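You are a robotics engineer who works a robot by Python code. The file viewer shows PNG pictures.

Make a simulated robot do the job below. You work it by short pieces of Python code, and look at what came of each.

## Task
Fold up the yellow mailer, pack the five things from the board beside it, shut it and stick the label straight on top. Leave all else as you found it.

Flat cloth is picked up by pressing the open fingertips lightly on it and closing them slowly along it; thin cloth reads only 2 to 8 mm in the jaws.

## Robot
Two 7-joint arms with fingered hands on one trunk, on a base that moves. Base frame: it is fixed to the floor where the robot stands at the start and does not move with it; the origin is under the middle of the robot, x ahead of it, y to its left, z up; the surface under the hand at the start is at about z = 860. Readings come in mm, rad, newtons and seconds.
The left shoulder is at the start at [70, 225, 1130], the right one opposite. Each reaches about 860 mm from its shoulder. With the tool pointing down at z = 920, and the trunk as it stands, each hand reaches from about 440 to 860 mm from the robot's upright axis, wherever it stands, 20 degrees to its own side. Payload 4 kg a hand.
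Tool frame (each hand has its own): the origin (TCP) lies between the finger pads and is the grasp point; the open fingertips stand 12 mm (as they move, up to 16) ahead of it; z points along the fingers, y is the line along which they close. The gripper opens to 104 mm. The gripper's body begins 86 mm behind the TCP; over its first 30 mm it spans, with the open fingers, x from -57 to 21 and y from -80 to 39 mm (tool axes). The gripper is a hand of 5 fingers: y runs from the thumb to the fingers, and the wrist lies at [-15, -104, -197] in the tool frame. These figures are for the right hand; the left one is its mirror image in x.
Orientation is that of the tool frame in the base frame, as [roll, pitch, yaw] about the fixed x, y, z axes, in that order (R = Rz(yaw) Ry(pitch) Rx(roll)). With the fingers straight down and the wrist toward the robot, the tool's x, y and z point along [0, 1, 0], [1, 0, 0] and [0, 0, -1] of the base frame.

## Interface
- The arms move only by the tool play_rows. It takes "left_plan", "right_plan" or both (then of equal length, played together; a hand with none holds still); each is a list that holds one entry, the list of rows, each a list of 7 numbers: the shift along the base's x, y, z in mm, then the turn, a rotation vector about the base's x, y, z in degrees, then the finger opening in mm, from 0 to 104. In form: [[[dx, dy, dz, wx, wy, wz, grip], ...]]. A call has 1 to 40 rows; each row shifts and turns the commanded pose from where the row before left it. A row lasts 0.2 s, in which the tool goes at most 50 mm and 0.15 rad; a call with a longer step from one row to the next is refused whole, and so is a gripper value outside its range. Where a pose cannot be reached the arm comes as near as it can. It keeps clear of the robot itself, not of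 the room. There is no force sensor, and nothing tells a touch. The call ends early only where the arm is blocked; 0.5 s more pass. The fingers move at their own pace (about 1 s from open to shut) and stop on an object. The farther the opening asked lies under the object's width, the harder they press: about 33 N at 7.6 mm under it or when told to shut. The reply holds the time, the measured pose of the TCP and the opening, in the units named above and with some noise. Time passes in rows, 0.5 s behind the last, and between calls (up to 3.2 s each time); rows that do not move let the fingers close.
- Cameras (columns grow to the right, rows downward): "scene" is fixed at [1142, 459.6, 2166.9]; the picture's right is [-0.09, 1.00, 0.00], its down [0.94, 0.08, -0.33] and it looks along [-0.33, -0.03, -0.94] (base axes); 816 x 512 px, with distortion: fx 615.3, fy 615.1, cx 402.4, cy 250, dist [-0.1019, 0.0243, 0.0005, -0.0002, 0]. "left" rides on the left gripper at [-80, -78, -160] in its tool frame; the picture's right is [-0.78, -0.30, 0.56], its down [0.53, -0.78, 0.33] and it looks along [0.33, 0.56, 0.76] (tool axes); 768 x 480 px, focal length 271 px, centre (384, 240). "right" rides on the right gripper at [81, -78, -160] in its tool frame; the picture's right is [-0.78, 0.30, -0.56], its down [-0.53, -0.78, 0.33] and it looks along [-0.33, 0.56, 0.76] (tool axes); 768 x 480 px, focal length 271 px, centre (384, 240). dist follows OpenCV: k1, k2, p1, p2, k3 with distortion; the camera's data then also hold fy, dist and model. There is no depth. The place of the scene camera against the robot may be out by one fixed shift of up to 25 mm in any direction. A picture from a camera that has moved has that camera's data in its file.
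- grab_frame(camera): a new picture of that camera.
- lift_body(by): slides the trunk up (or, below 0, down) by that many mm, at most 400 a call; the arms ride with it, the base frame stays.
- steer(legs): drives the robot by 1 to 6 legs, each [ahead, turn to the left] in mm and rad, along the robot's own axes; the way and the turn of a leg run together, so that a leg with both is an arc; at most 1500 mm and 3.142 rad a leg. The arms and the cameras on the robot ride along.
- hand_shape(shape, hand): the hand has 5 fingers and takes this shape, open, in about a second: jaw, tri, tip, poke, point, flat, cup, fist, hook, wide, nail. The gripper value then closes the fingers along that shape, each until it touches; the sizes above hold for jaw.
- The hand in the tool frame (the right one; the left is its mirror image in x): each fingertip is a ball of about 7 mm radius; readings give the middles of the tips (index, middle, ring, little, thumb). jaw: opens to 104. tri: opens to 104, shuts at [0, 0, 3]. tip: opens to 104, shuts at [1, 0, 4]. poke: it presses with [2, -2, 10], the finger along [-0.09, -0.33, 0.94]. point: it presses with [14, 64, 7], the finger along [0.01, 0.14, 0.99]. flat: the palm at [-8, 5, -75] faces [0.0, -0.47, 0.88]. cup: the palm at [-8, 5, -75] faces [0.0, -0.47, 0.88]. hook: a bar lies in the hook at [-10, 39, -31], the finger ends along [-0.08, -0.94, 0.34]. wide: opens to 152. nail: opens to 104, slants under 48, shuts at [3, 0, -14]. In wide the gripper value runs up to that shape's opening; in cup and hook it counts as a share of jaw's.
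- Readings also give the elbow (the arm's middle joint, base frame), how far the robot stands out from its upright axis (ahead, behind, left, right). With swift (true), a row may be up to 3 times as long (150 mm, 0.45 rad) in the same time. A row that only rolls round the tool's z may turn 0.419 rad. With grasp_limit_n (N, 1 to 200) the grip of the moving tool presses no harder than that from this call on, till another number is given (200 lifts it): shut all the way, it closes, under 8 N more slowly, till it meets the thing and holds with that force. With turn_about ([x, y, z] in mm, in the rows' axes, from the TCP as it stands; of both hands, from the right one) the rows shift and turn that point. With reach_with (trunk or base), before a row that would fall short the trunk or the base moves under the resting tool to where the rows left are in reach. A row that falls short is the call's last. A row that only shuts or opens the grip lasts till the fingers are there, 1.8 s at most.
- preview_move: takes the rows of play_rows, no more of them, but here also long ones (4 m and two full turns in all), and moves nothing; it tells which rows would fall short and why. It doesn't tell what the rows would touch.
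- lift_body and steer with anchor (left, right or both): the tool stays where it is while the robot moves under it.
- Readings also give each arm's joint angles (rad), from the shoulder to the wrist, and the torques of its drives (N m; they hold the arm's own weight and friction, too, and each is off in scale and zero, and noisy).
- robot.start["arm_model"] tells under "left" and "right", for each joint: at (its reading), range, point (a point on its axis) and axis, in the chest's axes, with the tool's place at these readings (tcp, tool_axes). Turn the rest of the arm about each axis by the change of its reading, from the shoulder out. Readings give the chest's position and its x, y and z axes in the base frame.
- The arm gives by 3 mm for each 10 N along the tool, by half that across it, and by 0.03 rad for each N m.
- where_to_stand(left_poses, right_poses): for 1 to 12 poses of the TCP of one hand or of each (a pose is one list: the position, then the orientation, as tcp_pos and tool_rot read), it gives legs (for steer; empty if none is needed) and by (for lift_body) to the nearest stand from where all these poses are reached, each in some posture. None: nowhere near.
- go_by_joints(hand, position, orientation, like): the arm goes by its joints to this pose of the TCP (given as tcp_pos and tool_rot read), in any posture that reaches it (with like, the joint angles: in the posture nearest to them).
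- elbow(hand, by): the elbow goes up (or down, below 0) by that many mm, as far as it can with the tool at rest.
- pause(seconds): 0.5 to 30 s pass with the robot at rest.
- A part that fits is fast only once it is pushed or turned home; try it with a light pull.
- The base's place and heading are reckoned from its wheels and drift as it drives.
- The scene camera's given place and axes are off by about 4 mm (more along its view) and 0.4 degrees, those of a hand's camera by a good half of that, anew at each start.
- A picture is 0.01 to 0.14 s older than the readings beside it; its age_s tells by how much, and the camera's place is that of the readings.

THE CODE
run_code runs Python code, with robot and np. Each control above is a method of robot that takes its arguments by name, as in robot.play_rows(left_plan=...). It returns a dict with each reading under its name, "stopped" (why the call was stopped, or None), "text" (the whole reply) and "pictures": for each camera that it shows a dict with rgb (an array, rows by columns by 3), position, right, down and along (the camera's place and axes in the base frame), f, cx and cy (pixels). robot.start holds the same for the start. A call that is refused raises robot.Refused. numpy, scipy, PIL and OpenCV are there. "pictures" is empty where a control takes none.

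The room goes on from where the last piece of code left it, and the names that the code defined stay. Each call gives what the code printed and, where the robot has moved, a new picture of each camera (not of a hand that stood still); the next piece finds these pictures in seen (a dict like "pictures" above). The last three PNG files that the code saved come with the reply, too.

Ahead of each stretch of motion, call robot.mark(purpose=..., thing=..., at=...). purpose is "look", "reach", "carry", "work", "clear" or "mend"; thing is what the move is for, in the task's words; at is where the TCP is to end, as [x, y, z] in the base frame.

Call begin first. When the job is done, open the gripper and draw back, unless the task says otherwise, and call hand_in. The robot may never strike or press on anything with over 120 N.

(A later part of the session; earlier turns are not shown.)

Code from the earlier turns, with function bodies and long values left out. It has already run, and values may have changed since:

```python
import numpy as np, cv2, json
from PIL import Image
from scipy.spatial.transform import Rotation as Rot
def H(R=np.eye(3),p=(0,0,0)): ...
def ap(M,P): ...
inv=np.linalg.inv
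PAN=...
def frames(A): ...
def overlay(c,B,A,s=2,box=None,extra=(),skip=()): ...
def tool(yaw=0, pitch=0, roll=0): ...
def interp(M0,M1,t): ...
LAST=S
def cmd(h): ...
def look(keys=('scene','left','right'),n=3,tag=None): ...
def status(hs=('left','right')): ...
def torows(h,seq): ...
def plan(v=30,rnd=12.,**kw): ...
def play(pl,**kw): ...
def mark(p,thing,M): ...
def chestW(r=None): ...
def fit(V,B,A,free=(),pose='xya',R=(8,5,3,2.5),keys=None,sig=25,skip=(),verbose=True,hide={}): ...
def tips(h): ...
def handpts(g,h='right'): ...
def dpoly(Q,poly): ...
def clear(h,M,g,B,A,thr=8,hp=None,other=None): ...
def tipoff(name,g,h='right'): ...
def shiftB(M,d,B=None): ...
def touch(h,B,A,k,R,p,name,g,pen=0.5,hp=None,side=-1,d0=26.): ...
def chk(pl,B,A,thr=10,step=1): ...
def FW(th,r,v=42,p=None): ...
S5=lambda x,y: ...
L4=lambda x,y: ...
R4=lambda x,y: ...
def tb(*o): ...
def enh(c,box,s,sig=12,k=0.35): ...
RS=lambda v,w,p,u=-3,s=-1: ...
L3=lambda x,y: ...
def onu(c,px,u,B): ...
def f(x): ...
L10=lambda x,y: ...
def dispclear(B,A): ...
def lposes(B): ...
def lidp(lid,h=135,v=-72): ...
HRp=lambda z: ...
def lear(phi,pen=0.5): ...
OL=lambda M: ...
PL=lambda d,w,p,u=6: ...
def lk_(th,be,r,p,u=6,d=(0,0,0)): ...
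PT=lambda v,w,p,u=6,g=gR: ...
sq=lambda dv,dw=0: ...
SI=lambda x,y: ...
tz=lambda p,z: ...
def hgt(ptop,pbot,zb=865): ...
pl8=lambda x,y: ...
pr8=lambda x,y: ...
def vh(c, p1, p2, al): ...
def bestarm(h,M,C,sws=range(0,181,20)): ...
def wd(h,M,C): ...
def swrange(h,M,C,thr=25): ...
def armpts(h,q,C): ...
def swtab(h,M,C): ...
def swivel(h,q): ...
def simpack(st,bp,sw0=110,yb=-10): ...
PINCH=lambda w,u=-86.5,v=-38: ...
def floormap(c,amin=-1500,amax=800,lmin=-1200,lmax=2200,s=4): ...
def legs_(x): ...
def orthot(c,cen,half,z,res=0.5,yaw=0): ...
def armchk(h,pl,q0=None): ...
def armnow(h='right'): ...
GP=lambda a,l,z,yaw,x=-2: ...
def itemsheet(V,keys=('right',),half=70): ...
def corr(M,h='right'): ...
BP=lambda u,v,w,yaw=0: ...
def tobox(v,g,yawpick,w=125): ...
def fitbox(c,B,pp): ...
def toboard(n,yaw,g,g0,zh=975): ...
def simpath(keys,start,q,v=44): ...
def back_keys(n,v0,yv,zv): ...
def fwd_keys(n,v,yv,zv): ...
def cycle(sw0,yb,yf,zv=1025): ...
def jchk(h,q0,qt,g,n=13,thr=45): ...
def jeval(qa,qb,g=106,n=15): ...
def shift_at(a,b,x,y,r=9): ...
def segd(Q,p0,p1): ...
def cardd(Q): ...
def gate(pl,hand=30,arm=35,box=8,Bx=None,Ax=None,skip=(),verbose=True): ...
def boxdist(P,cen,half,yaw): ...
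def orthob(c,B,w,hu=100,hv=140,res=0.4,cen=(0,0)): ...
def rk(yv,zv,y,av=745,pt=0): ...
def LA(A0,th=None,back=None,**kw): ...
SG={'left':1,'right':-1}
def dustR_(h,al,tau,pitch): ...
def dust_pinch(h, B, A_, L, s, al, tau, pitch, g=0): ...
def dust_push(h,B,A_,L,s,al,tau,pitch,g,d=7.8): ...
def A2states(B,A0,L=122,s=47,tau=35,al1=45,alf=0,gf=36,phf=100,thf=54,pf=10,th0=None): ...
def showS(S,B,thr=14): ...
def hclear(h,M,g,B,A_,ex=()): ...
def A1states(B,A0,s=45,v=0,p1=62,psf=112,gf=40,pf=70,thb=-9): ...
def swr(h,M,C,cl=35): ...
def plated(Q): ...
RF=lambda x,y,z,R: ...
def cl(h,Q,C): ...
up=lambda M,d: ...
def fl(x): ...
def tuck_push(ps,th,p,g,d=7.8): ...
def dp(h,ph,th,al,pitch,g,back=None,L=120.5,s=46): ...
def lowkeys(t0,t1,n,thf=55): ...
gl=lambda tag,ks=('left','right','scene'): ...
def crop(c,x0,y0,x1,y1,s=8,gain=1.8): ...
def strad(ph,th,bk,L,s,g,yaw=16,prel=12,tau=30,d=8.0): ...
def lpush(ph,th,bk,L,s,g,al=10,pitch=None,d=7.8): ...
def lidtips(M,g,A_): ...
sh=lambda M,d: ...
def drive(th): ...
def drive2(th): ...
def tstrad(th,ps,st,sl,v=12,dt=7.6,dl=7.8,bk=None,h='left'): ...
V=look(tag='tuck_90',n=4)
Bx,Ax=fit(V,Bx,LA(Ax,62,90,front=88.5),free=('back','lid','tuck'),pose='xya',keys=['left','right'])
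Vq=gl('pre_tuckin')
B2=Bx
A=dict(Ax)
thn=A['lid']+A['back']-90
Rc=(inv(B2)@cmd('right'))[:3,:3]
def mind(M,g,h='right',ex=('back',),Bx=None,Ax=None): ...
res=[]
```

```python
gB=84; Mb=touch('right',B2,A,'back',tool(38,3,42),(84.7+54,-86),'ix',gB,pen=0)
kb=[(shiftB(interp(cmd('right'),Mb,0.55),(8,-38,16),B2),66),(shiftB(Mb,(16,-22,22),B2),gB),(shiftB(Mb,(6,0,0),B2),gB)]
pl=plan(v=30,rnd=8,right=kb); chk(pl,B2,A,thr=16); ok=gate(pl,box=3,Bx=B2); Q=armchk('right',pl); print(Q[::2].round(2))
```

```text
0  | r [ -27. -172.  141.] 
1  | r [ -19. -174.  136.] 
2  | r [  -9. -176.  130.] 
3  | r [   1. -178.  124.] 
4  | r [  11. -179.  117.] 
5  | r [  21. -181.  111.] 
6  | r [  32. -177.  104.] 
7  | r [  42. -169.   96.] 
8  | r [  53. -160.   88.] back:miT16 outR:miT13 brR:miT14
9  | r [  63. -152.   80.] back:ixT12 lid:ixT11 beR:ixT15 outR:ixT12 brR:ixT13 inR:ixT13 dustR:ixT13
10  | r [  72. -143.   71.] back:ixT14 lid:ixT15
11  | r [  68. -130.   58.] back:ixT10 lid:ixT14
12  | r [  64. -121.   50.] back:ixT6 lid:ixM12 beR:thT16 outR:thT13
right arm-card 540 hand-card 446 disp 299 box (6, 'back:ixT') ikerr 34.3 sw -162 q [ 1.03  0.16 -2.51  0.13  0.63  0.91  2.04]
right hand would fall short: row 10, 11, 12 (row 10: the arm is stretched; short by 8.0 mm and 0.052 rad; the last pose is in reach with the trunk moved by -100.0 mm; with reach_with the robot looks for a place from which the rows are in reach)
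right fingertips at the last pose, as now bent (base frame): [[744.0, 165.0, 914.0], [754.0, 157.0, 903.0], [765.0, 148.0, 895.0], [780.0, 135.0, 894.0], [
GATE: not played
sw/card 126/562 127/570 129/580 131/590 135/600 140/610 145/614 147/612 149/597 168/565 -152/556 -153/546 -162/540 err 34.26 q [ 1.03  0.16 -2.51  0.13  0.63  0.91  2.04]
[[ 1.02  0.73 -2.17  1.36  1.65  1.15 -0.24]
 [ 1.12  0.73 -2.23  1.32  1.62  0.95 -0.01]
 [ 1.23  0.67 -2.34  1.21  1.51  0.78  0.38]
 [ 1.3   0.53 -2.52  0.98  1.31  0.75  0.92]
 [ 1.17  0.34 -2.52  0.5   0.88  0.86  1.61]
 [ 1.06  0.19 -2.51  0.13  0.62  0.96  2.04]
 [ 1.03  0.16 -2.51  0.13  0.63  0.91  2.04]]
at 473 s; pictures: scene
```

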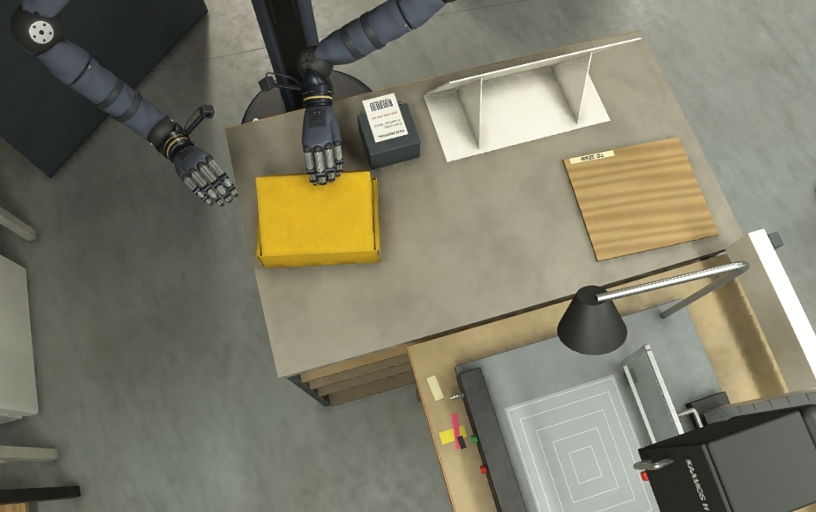

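```python
A1_=LA(A,62,90,tuck=106); A2_=LA(A,68,90,tuck=106); ML=cmd('left'); Lrel=inv(B2@frames(A)['lid'])@ML
def other_d(M,g,M2,g2):
    P1,R1,N1=handpts(g,'right'); P2,R2,N2=handpts(g2,'left'); d=np.linalg.norm(ap(M,P1)[:,None]-ap(M2,P2)[None],axis=2)-R1[:,None]-R2[None]; i,j=np.unravel_index(d.argmin(),d.shape); return round(d.min()),str(N1[i]),str(N2[j])
print('now',Rc.round(2))
res=[]
for yaw in (5,15):
  for pitch in (45,55,65):
    for roll in (5,15,25):
        R=tool(yaw,pitch,roll); M=touch('right',B2,A2_,'tuck',R,(324.1+53,-50),'mi',36,pen=0)
        b,zt=mind(M,36,ex=('tuck',),Ax=A2_); Pn,Rn,Nn=handpts(36,'right'); Qn=ap(inv(B2@frames(A2_)['tuck'])@M,Pn); d=dpoly(Qn,PAN['tuck'])-Rn
        ang=np.degrees(np.linalg.norm(Rot.from_matrix(R@Rc.T).as_rotvec()))
        print(yaw,pitch,roll,round(ang),b,zt,{n:(round(d[Nn==n+'T'].min()),round(Qn[Nn==n+'T'][-1][0]-324.1)) for n in('ix','mi','ri')},other_d(M,36,B2@frames(A2_)['lid']@Lrel,34))
```

```text
now [[-0.65  0.36  0.67]
 [ 0.76  0.31  0.57]
 [-0.01  0.88 -0.47]]
5 45 5 35 (2.7, 'front:miT') 43 {'ix': (3, 52), 'mi': (0, 53), 'ri': (0, 50)} (21, 'ixP', 'thP')
5 45 15 30 (2.7, 'front:miT') 45 {'ix': (7, 50), 'mi': (2, 53), 'ri': (0, 52)} (25, 'cam', 'wrist')
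5 45 25 27 (1.6, 'front:riT') 46 {'ix': (12, 48), 'mi': (5, 53), 'ri': (0, 54)} (34, 'ixT', 'thT')
5 55 5 32 (2.8, 'front:miT') 37 {'ix': (3, 52), 'mi': (0, 53), 'ri': (0, 51)} (25, 'ixP', 'thP')
5 55 15 25 (2.7, 'front:miT') 38 {'ix': (8, 51), 'mi': (2, 53), 'ri': (0, 52)} (34, 'ixT', 'thT')
5 55 25 20 (2.2, 'front:riT') 40 {'ix': (13, 50), 'mi': (5, 53), 'ri': (0, 54)} (35, 'ixT', 'thT')
5 65 5 31 (2.8, 'front:miT') 9 {'ix': (3, 53), 'mi': (0, 53), 'ri': (1, 51)} (30, 'ixP', 'thP')
5 65 15 23 (2.7, 'front:miT') 6 {'ix': (8, 52), 'mi': (2, 53), 'ri': (0, 52)} (34, 'ixT', 'thT')
5 65 25 18 (2.8, 'front:riT') 1 {'ix': (13, 51), 'mi': (5, 53), 'ri': (0, 53)} (35, 'ixT', 'thT')
15 45 5 27 (2.7, 'front:miT') 44 {'ix': (9, 52), 'mi': (3, 53), 'ri': (0, 50)} (28, 'ixP', 'thP')
15 45 15 23 (3.0, 'front:miT') 45 {'ix': (13, 50), 'mi': (5, 53), 'ri': (0, 52)} (35, 'ixT', 'thT')
15 45 25 23 (1.9, 'front:riT') 47 {'ix': (17, 49), 'mi': (7, 53), 'ri': (0, 54)} (36, 'ixT', 'thT')
15 55 5 22 (2.7, 'front:miT') 37 {'ix': (8, 53), 'mi': (3, 53), 'ri': (0, 50)} (32, 'ixP', 'thP')
15 55 15 16 (3.0, 'front:miT') 39 {'ix': (13, 51), 'mi': (5, 53), 'ri': (0, 52)} (35, 'ixT', 'thT')
15 55 25 16 (2.5, 'front:riT') 40 {'ix': (18, 50), 'mi': (8, 53), 'ri': (0, 53)} (37, 'ixT', 'thT')
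15 65 5 21 (2.7, 'front:miT') 9 {'ix': (8, 53), 'mi': (2, 53), 'ri': (0, 51)} (35, 'ixT', 'thT')
15 65 15 14 (3.0, 'front:miT') 6 {'ix': (14, 52), 'mi': (5, 53), 'ri': (0, 52)} (36, 'ixT', 'thT')
15 65 25 12 (3.1, 'front:riT') 1 {'ix': (18, 51), 'mi': (8, 53), 'ri': (0, 53)} (38, 'ixT', 'thT')
at 473 s; pictures: none, as the robot has not moved
```

```python
RT=tool(3,53,8); bkn=A['back']
def rp(th,ps,s,d=0.): 
    A_=LA(A,th,bkn,tuck=ps); M=touch('right',B2,A_,'tuck',RT,(324.1+s,-48),'mi',36,pen=0.3); n=(B2@frames(A_)['tuck'])[:3,2]
    return H(p=-n*d)@M
k0=rp(thn,90,53)
ka=[(shiftB(interp(cmd('right'),k0,0.4),(-42,-14,0),B2),36),(shiftB(k0,(-26,-22,2),B2),36),(rp(thn,90,53,8),36)]
pl=plan(v=30,rnd=8,right=ka); chk(pl,B2,A,thr=22); ok=gate(pl,box=3,Bx=B2); Q=armchk('right',pl); print(Q[::2].round(2))
push=[(rp(thn,ps,s),36) for ps,s in [(90,53),(96,52),(102,51),(108,50),(108,50)]]
Q=armchk('right',{'right':push},Q[-1])
```

```text
0  | r [ -42. -166.  141.] 
1  | r [ -61. -157.  136.] lid:ixT19 dustR:ixT18
2  | r [ -84. -145.  130.] lid:ixT10 tuck:ixT13 dustR:ixT13
3  | r [-105. -131.  123.] lid:miT22 tuck:ixT16
4  | r [-118. -110.  114.] tuck:miT14
5  | r [-128.  -87.  105.] tuck:riT18
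6  | r [-137.  -64.   96.] 
7  | r [-129.  -48.   95.] tuck:miT15 OTHER:ixP19
8  | r [-122.  -39.   96.] tuck:miT8 OTHER:ixP10
right arm-card 318 hand-card 234 disp 84 box (8, 'tuck:miT') ikerr 0.0 sw 72 q [ 0.66  0.29 -1.87  1.42  2.2   1.55 -0.95]
sw/card 124/545 120/524 115/499 108/472 96/431 84/389 74/348 72/327 72/318 err 0.0 q [ 0.66  0.29 -1.87  1.42  2.2   1.55 -0.95]
[[ 0.98  0.72 -2.15  1.4   1.68  1.21 -0.35]
 [ 0.88  0.69 -2.1   1.54  1.83  1.3  -0.58]
 [ 0.76  0.57 -2.02  1.58  2.    1.43 -0.79]
 [ 0.65  0.37 -1.91  1.5   2.16  1.58 -0.94]
 [ 0.66  0.29 -1.87  1.42  2.2   1.55 -0.95]]
sw/card 73/316 73/316 74/315 75/315 75/315 err 0.0 q [ 0.67  0.28 -1.86  1.34  2.21  1.5  -0.91]
at 473 s; pictures: scene
```

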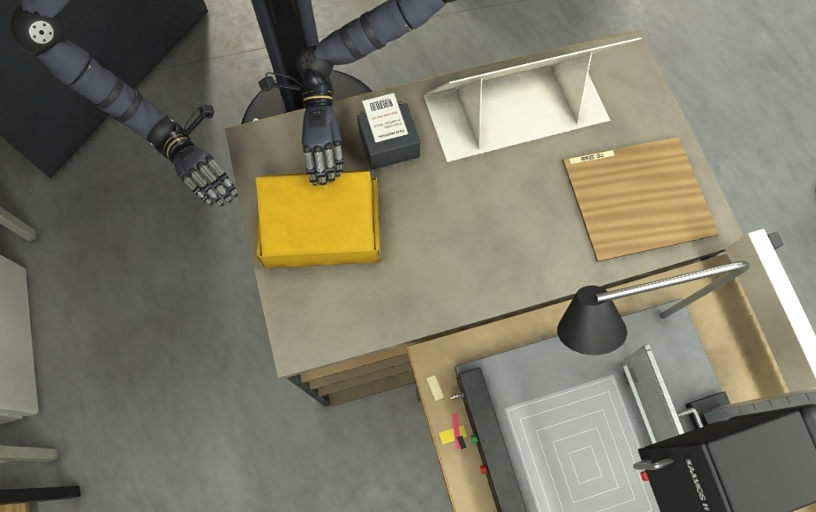

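```python
ka[0]=(shiftB(interp(cmd('right'),k0,0.4),(-48,-22,0),B2),36)
pl=plan(v=30,rnd=8,right=ka); pl['right']+=push
if gate(pl,box=3,Bx=B2,skip=('tuck',)):
    mark('mend',"mailer's tuck flap",push[-1][0]); play(pl); status()
V=look(tag='tuck_push2')
Bx,Ax=fit(V,B2,LA(A,thn,tuck=104),free=('back','lid','tuck'),pose='xya',keys=['left','right'])
Bs,As=fit(V,Bx,Ax,free=('back','lid'),pose='xya',keys=['scene'])
for h in SG:
    print(h,np.array(LAST[h+'_fingertips']).round(1).tolist())
    print('  tuck',(ap(inv(Bx@frames(Ax)['tuck']),tips(h))-[324.1,0,0]).round(1).tolist())
print('tip',ap(frames(Ax)['tuck'],[391.4,0,0]).round(1),'wall',ap(frames(Ax)['front'],[-159.2,0,0]).round(1))
Image.fromarray(overlay(V['right'],Bx,Ax,s=2)).save('a.png'); Image.fromarray(overlay(V['left'],Bx,Ax,s=2)).save('b.png')
```

```text
right arm-card 315 hand-card 231 disp 71 box (17, 'lid:ixT') ikerr 0.0 sw 75 q [ 0.67  0.28 -1.86  1.34  2.21  1.5  -0.91]
t 475.8 stopped None
left T [ 635.    29.8 1002.1] err [-1.3  0.5 -1. ] rot err [-0.1  0.2 -0. ] grip 35.1 q [ 1.09  0.36 -1.96  1.66 -0.28 -1.24  1.96] elbow [ 432.  350. 1269.]
right T [592.7 -11.9 947.2] err [ 0.4 -0.3 -1.2] rot err [-0.2  0.  -0.2] grip 37.7 q [ 0.65  0.28 -1.84  1.34  2.19  1.49 -0.92] elbow [ 322. -267. 1161.]
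box [708.8   4.7 861.2] rpy [ 0.   0.  -9.2] {'back': '93.2±0.5', 'lid': '59.6±0.5', 'tuck': '100.2±1.2'} n [('left', 173), ('right', 80)] med 0.85
box [711.5   4.4 861.2] rpy [  0.    0.  -10.1] {'back': '93.2±0.9', 'lid': '53.0±2.9'} n [('scene', 414)] med 0.72
left [[-6.0, 24.3, 3.9], [10.5, 23.9, 4.1], [28.2, 25.1, 0.6], [43.5, 25.7, -12.1], [0.0, -25.2, 3.0]]
  tuck [[-4.5, 6.7, 12.0], [-4.1, 23.2, 12.1], [-7.3, 40.9, 10.5], [-16.3, 56.3, 1.7], [31.6, 13.2, -21.9]]
right [[5.9, 24.9, 4.0], [-12.1, 24.4, 3.1], [-27.3, 25.4, 0.2], [-41.6, 26.6, -12.3], [0.5, -26.1, 2.2]]
  tuck [[51.4, -28.5, -13.3], [52.3, -46.4, -11.8], [51.0, -61.8, -12.0], [46.3, -77.8, -21.3], [98.9, -34.4, -31.7]]
tip [-86.4   0.   84.9] wall [-86.7   0.   74.5]
at 476 s; pictures: scene, right, left, a.png, b.png
```

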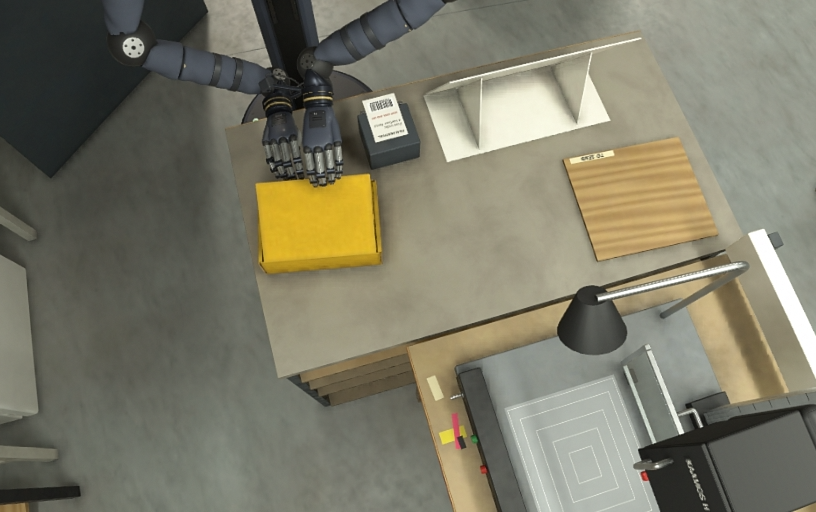

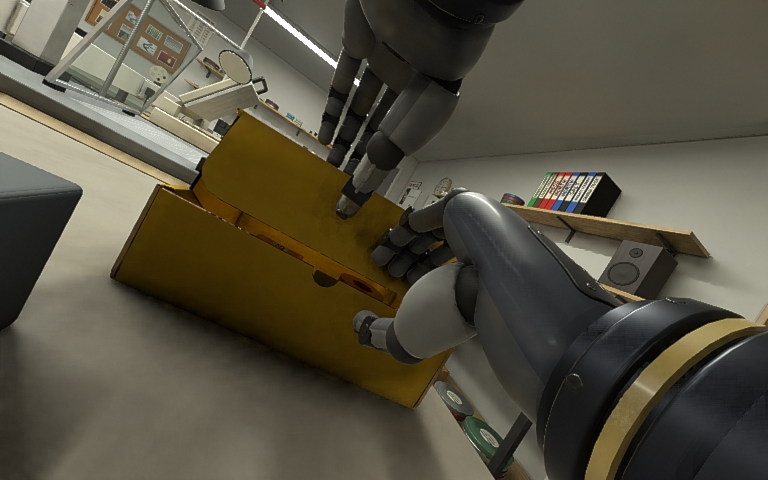

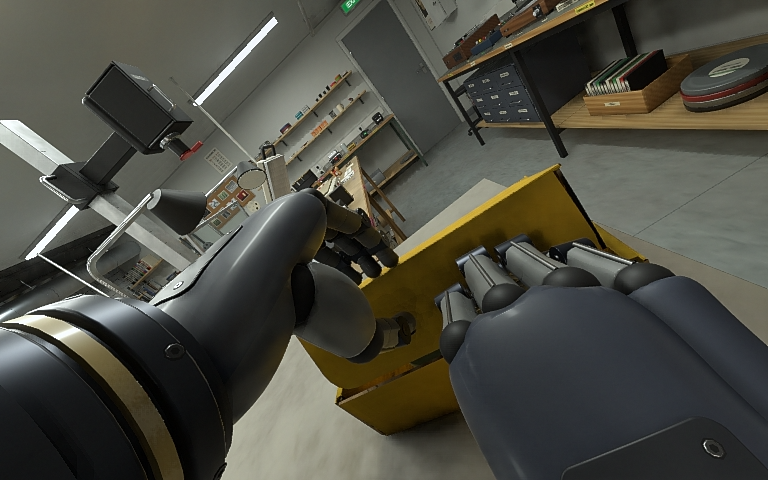

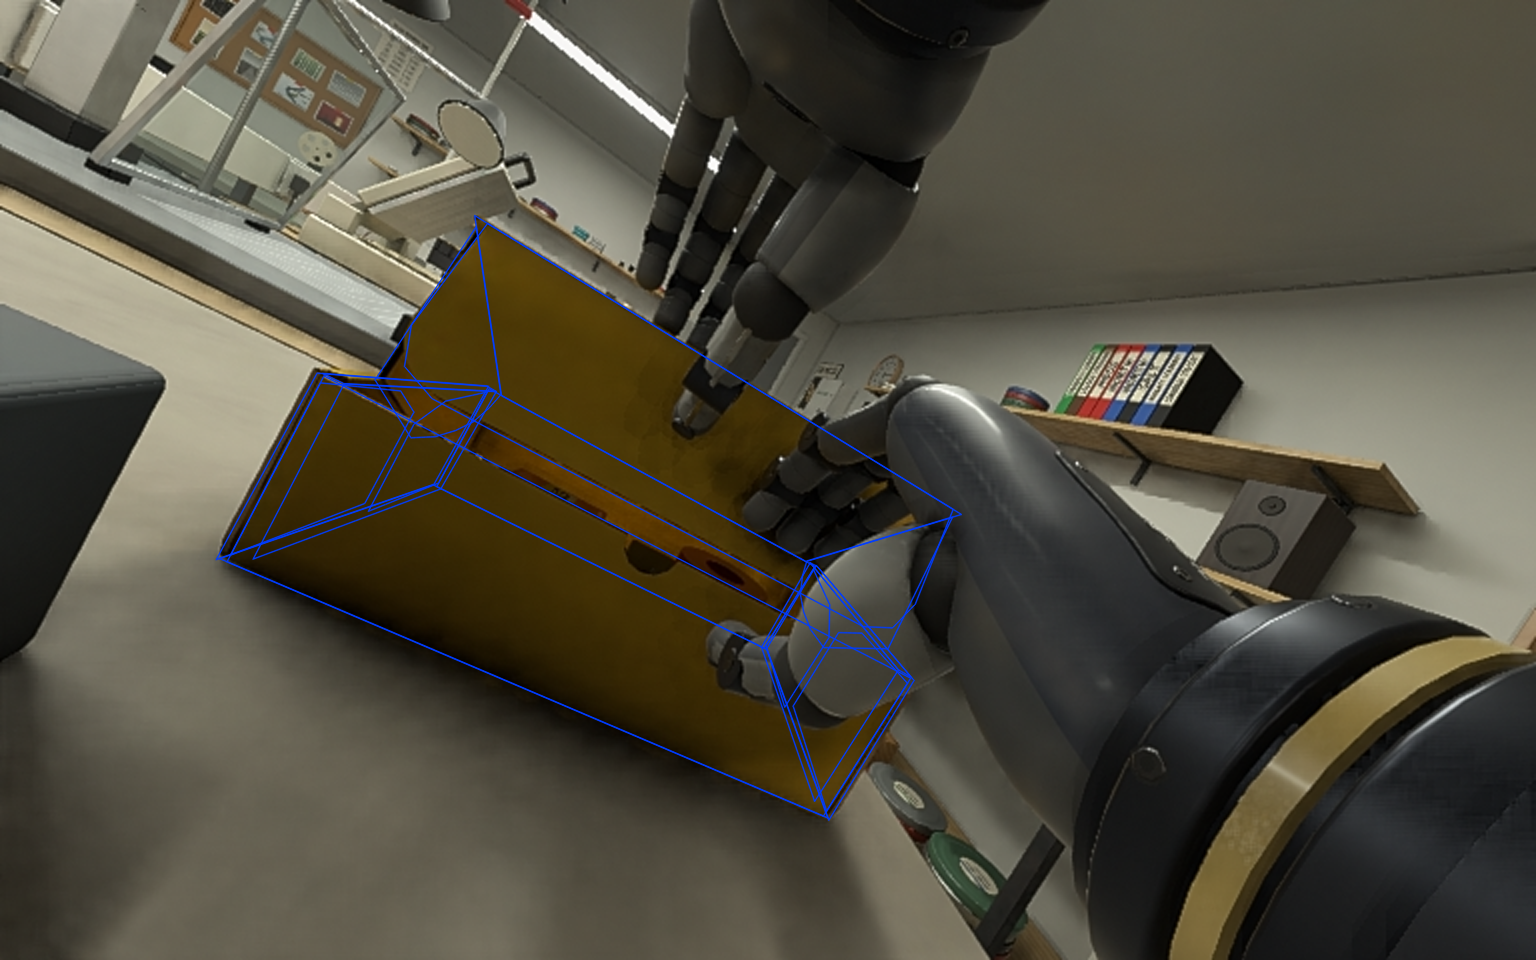

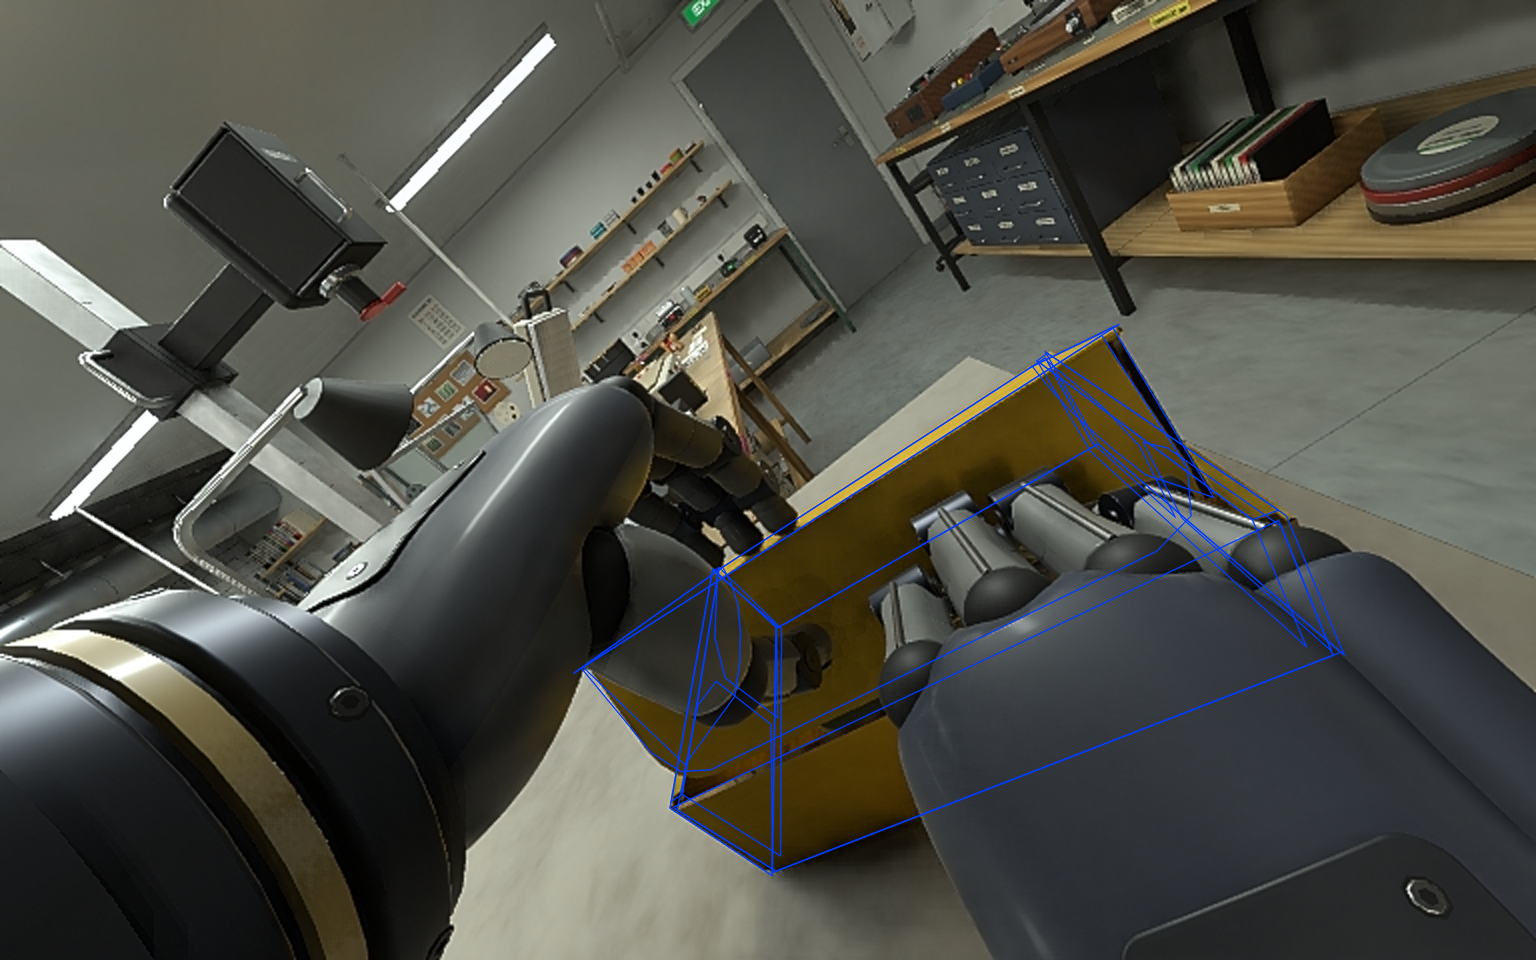

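```python
V=look(tag='tuck_push2b',n=5)
Bx,Ax=fit(V,Bx,LA(Ax,63,91,tuck=97),free=('lid','tuck','front'),pose='xya',keys=['left','right'])
Bx,Ax=fit(V,Bx,LA(Ax,63,91,tuck=97,front=88.5),free=('lid','tuck'),pose='xya',keys=['left','right'])
for h in SG:
    for k in ('tuck','lid'): print(h,k,(ap(inv(Bx@frames(Ax)[k]),tips(h))-[324.1,0,0]).round(1).tolist())
print('tip',ap(frames(Ax)['tuck'],[391.4,0,0]).round(1),'wall',ap(frames(Ax)['front'],[-159.2,0,0]).round(1))
def ov2(c,B,A_,box,s=5,gain=1.8,ks=('tuck','front','lid','brL')):
    c2=dict(c); c2['rgb']=np.clip(c['rgb']*gain,0,255).astype(np.uint8); return overlay(c2,B,A_,s=s,box=box,skip=[k for k in PAN if k not in ks])
Image.fromarray(ov2(V['right'],Bx,Ax,(100,90,420,320),s=5)).save('a.png'); Image.fromarray(ov2(V['left'],Bx,Ax,(280,310,480,450),s=7)).save('b.png')
```

```text
box [707.4   4.9 861.2] rpy [  0.   0. -10.] {'lid': '61.8±0.1', 'tuck': '98.8±1.3', 'front': '89.0±0.6'} n [('left', 167), ('right', 78)] med 0.8
box [707.    4.4 861.2] rpy [ 0.   0.  -9.9] {'lid': '61.8±0.1', 'tuck': '97.8±1.1'} n [('left', 171), ('right', 75)] med 0.79
left tuck [[-4.5, 6.6, 10.6], [-4.0, 23.1, 10.6], [-7.1, 40.8, 8.7], [-15.7, 56.2, -0.7], [33.0, 12.6, -21.7]]
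left lid [[-9.9, 6.6, -5.9], [-9.9, 23.1, -5.4], [-7.6, 40.8, -8.3], [2.8, 56.2, -15.5], [17.0, 12.6, 35.6]]
right tuck [[52.2, -29.0, -11.9], [53.0, -46.9, -10.1], [51.7, -62.3, -10.3], [47.2, -78.4, -19.5], [100.4, -35.3, -28.3]]
right lid [[4.6, -29.0, 53.4], [2.8, -46.9, 53.9], [3.1, -62.3, 52.6], [12.9, -78.4, 49.5], [14.3, -35.3, 103.3]]
tip [-86.3   0.   85.8] wall [-86.7   0.   74.5]
at 476 s; pictures: a.png, b.png
```

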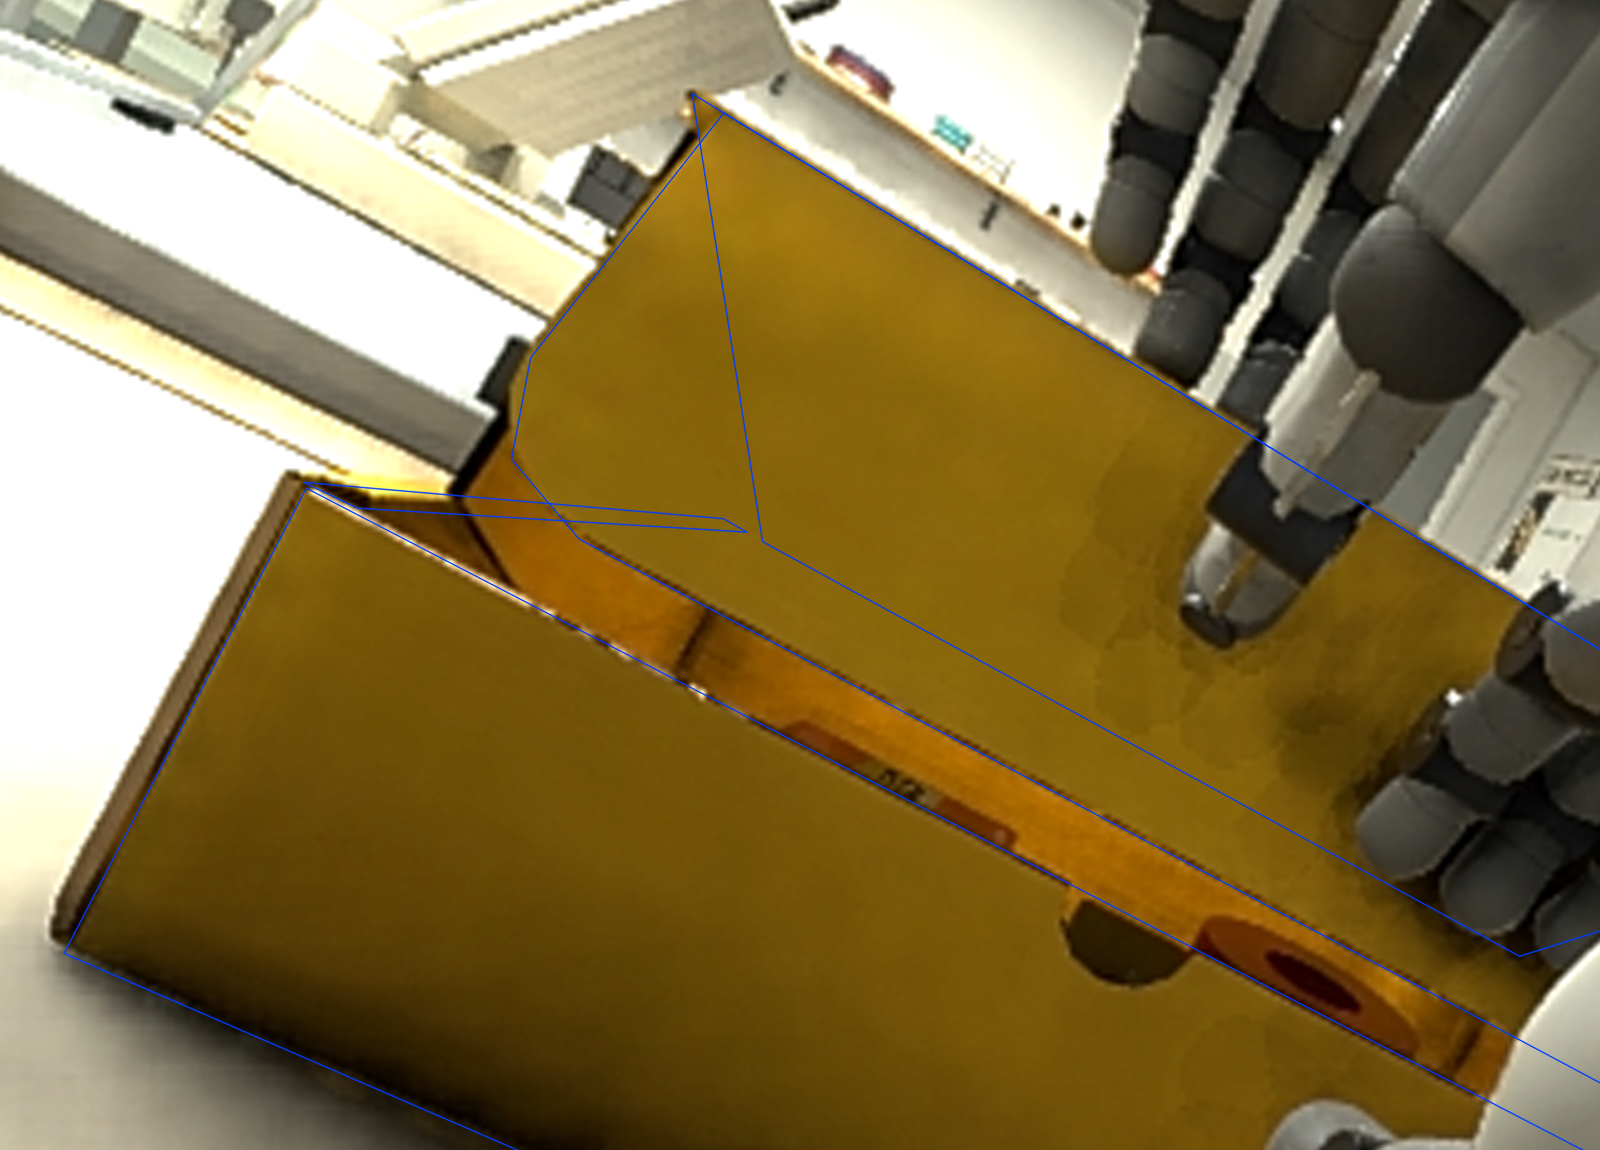

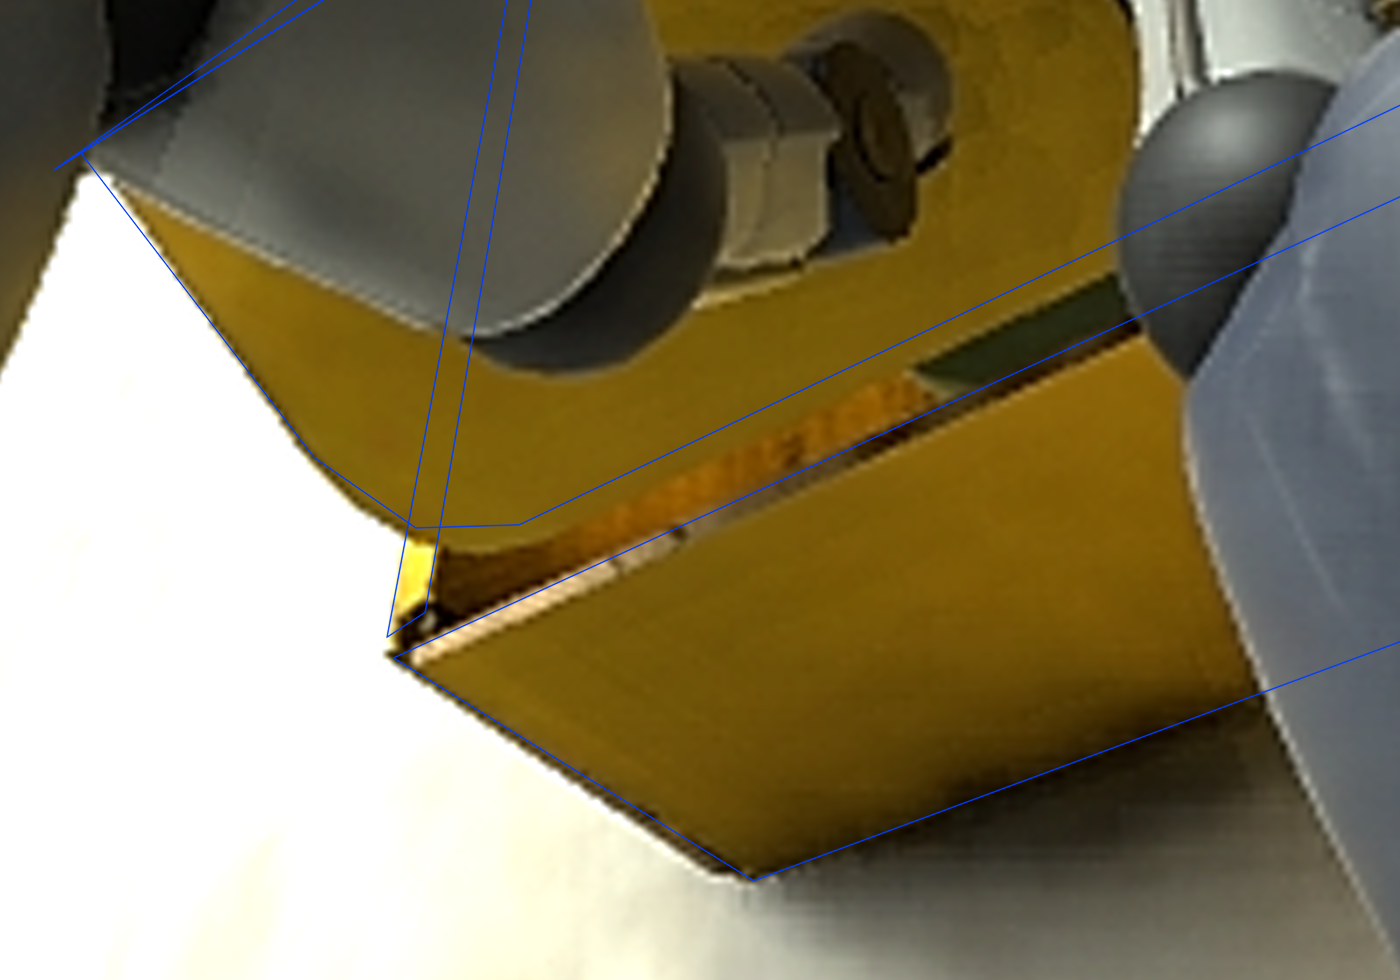

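```python
B2=Bx; A=dict(Ax); A['tuck']=95.4; thn=A['lid']+A['back']-90; bkn=A['back']; th1=thn-3.3
Rrel=inv(B2@frames(A)['tuck'])@cmd('right'); Rrot=cmd('right')[:3,:3]
def rfollow(th,ps,ds=0.):
    M=B2@frames(LA(A,th,bkn,tuck=ps))['tuck']@Rrel; off=tipoff('mi',36,'right'); p=ap(M,off)+(B2@frames(LA(A,th,bkn,tuck=ps))['tuck'])[:3,0]*ds
    return H(Rrot,p)@H(p=-off)
(Ms,gs_),As_,p_=tstrad(th1,94,49,46,v=12,dt=9,dl=9); print(round(gs_),round(p_),clear('left',Ms,gs_,B2,As_,thr=15,other=('right',rfollow(th1,94),36)))
L0=cmd('left'); gs_=round(gs_)
sl=[(shiftB(L0,(0,0,9),B2),38),(shiftB(interp(L0,Ms,0.3),(0,0,15),B2),46),(shiftB(interp(L0,Ms,0.65),(-2,0,14),B2),55),(shiftB(Ms,(-3,0,9),B2),gs_),(shiftB(Ms,(-2,0,4),B2),gs_),(shiftB(Ms,(-2,0,3),B2),gs_)]
sr=[(rfollow(thn,95.4),36),(rfollow(thn-1,95),36),(rfollow(thn-2.2,94.5),36),(rfollow(th1,94,-1),36),(rfollow(th1,94,-1),36),(rfollow(th1,94,-1),36)]
seq={'left':sl,'right':sr}
for h in seq: print([np.round(r,1).tolist() for r in torows(h,seq[h])])
for i,t in enumerate((thn,thn-1,thn-2.2,th1,th1,th1)): print(clear('left',*sl[i],B2,LA(A,t,bkn,tuck=94.5),thr=15,other=('right',*sr[i])))
if gate(seq,box=3,Bx=B2,skip=('tuck','lid')):
    mark('mend',"mailer's tuck flap",Ms); play(seq); status()
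V=look(tag='reseat')
Bx,Ax=fit(V,B2,LA(A,th1,bkn,tuck=94),free=('lid','tuck'),pose='xya',keys=['left','right'])
for h in SG:
    for k in ('tuck','lid'): print(h,k,(ap(inv(Bx@frames(Ax)[k]),tips(h))-[324.1,0,0]).round(1).tolist())
Image.fromarray(ov2(V['right'],Bx,Ax,(100,60,480,420),s=3)).save('a.png'); Image.fromarray(ov2(V['left'],Bx,Ax,(260,130,700,480),s=3)).save('b.png')
```

```text
63 19 lid:miT0 tuck:thT0 OTHER:thP9
[[0.0, 0.0, 9.0, 0.0, 0.0, 0.0, 38.0], [6.3, 1.2, 3.4, -0.6, 3.6, 0.0, 46.0], [5.4, 1.0, -4.1, -0.7, 4.2, 0.0, 55.0], [6.4, 1.2, -8.1, -0.7, 4.2, 0.0, 63.0], [1.0, 0.2, -5.0, 0.0, 0.0, 0.0, 63.0], [0.0, 0.0, -1.0, 0.0, 0.0, 0.0, 63.0]]
[[0.0, -0.0, -0.0, 0.0, 0.0, 0.0, 36.0], [0.2, 0.0, 3.2, 0.0, 0.0, 0.0, 36.0], [0.3, 0.1, 3.9, 0.0, 0.0, 0.0, 36.0], [0.8, 0.1, 4.5, 0.0, 0.0, 0.0, 36.0], [0.0, 0.0, 0.0, 0.0, 0.0, 0.0, 36.0], [0.0, 0.0, 0.0, 0.0, 0.0, 0.0, 36.0]]
lid:miT8 tuck:miT11 OTHER:thP13
lid:miT14 tuck:thT14
lid:miT12 tuck:thT12 OTHER:thT14
lid:miT7 tuck:thT7 OTHER:thT12
lid:miT3 tuck:thT4 OTHER:thP10
lid:miT2 tuck:thT4 OTHER:thP10
left arm-card 128 hand-card 219 disp 117 box (39, 'front:thT') ikerr 0.0 sw 94 q [ 1.17  0.34 -1.92  1.58  0.05 -1.09  1.81]
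right arm-card 315 hand-card 231 disp 71 box (22, 'front:miT') ikerr 0.0 sw 73 q [ 0.67  0.3  -1.83  1.39  2.2   1.49 -0.95]
t 477.3 stopped None
left T [654.4  25.4 997.6] err [-0.6 -0.5  0.3] rot err [-0.   0.1  0. ] grip 61.9 q [ 1.18  0.34 -1.92  1.58  0.05 -1.09  1.81] elbow [ 447.  343. 1292.]
right T [593.8 -10.4 960.7] err [-0.4  1.3  0.7] rot err [-0.  -0.   0.1] grip 37.8 q [ 0.68  0.29 -1.84  1.39  2.21  1.5  -0.95] elbow [ 331. -275. 1165.]
box [706.8   3.2 861.2] rpy [  0.    0.  -10.5] {'lid': '58.1±0.1', 'tuck': '96.7±0.7'} n [('left', 169), ('right', 95)] med 1.0
left tuck [[-4.2, 6.9, 43.8], [-4.8, 23.6, 42.6], [-6.9, 40.6, 41.5], [-18.3, 54.0, 34.9], [47.7, 11.7, -14.1]]
left lid [[-43.0, 6.9, -9.3], [-41.7, 23.6, -9.7], [-40.4, 40.6, -11.7], [-32.6, 54.0, -22.3], [8.5, 11.7, 49.0]]
right tuck [[50.9, -27.0, -12.8], [50.7, -43.7, -9.7], [49.4, -60.6, -10.2], [46.4, -76.5, -20.1], [100.3, -33.7, -24.9]]
right lid [[6.8, -27.0, 52.0], [3.8, -43.7, 51.5], [4.4, -60.6, 50.3], [14.6, -76.5, 48.4], [13.1, -33.7, 102.5]]
at 477 s; pictures: scene, right, left, a.png, b.png
```

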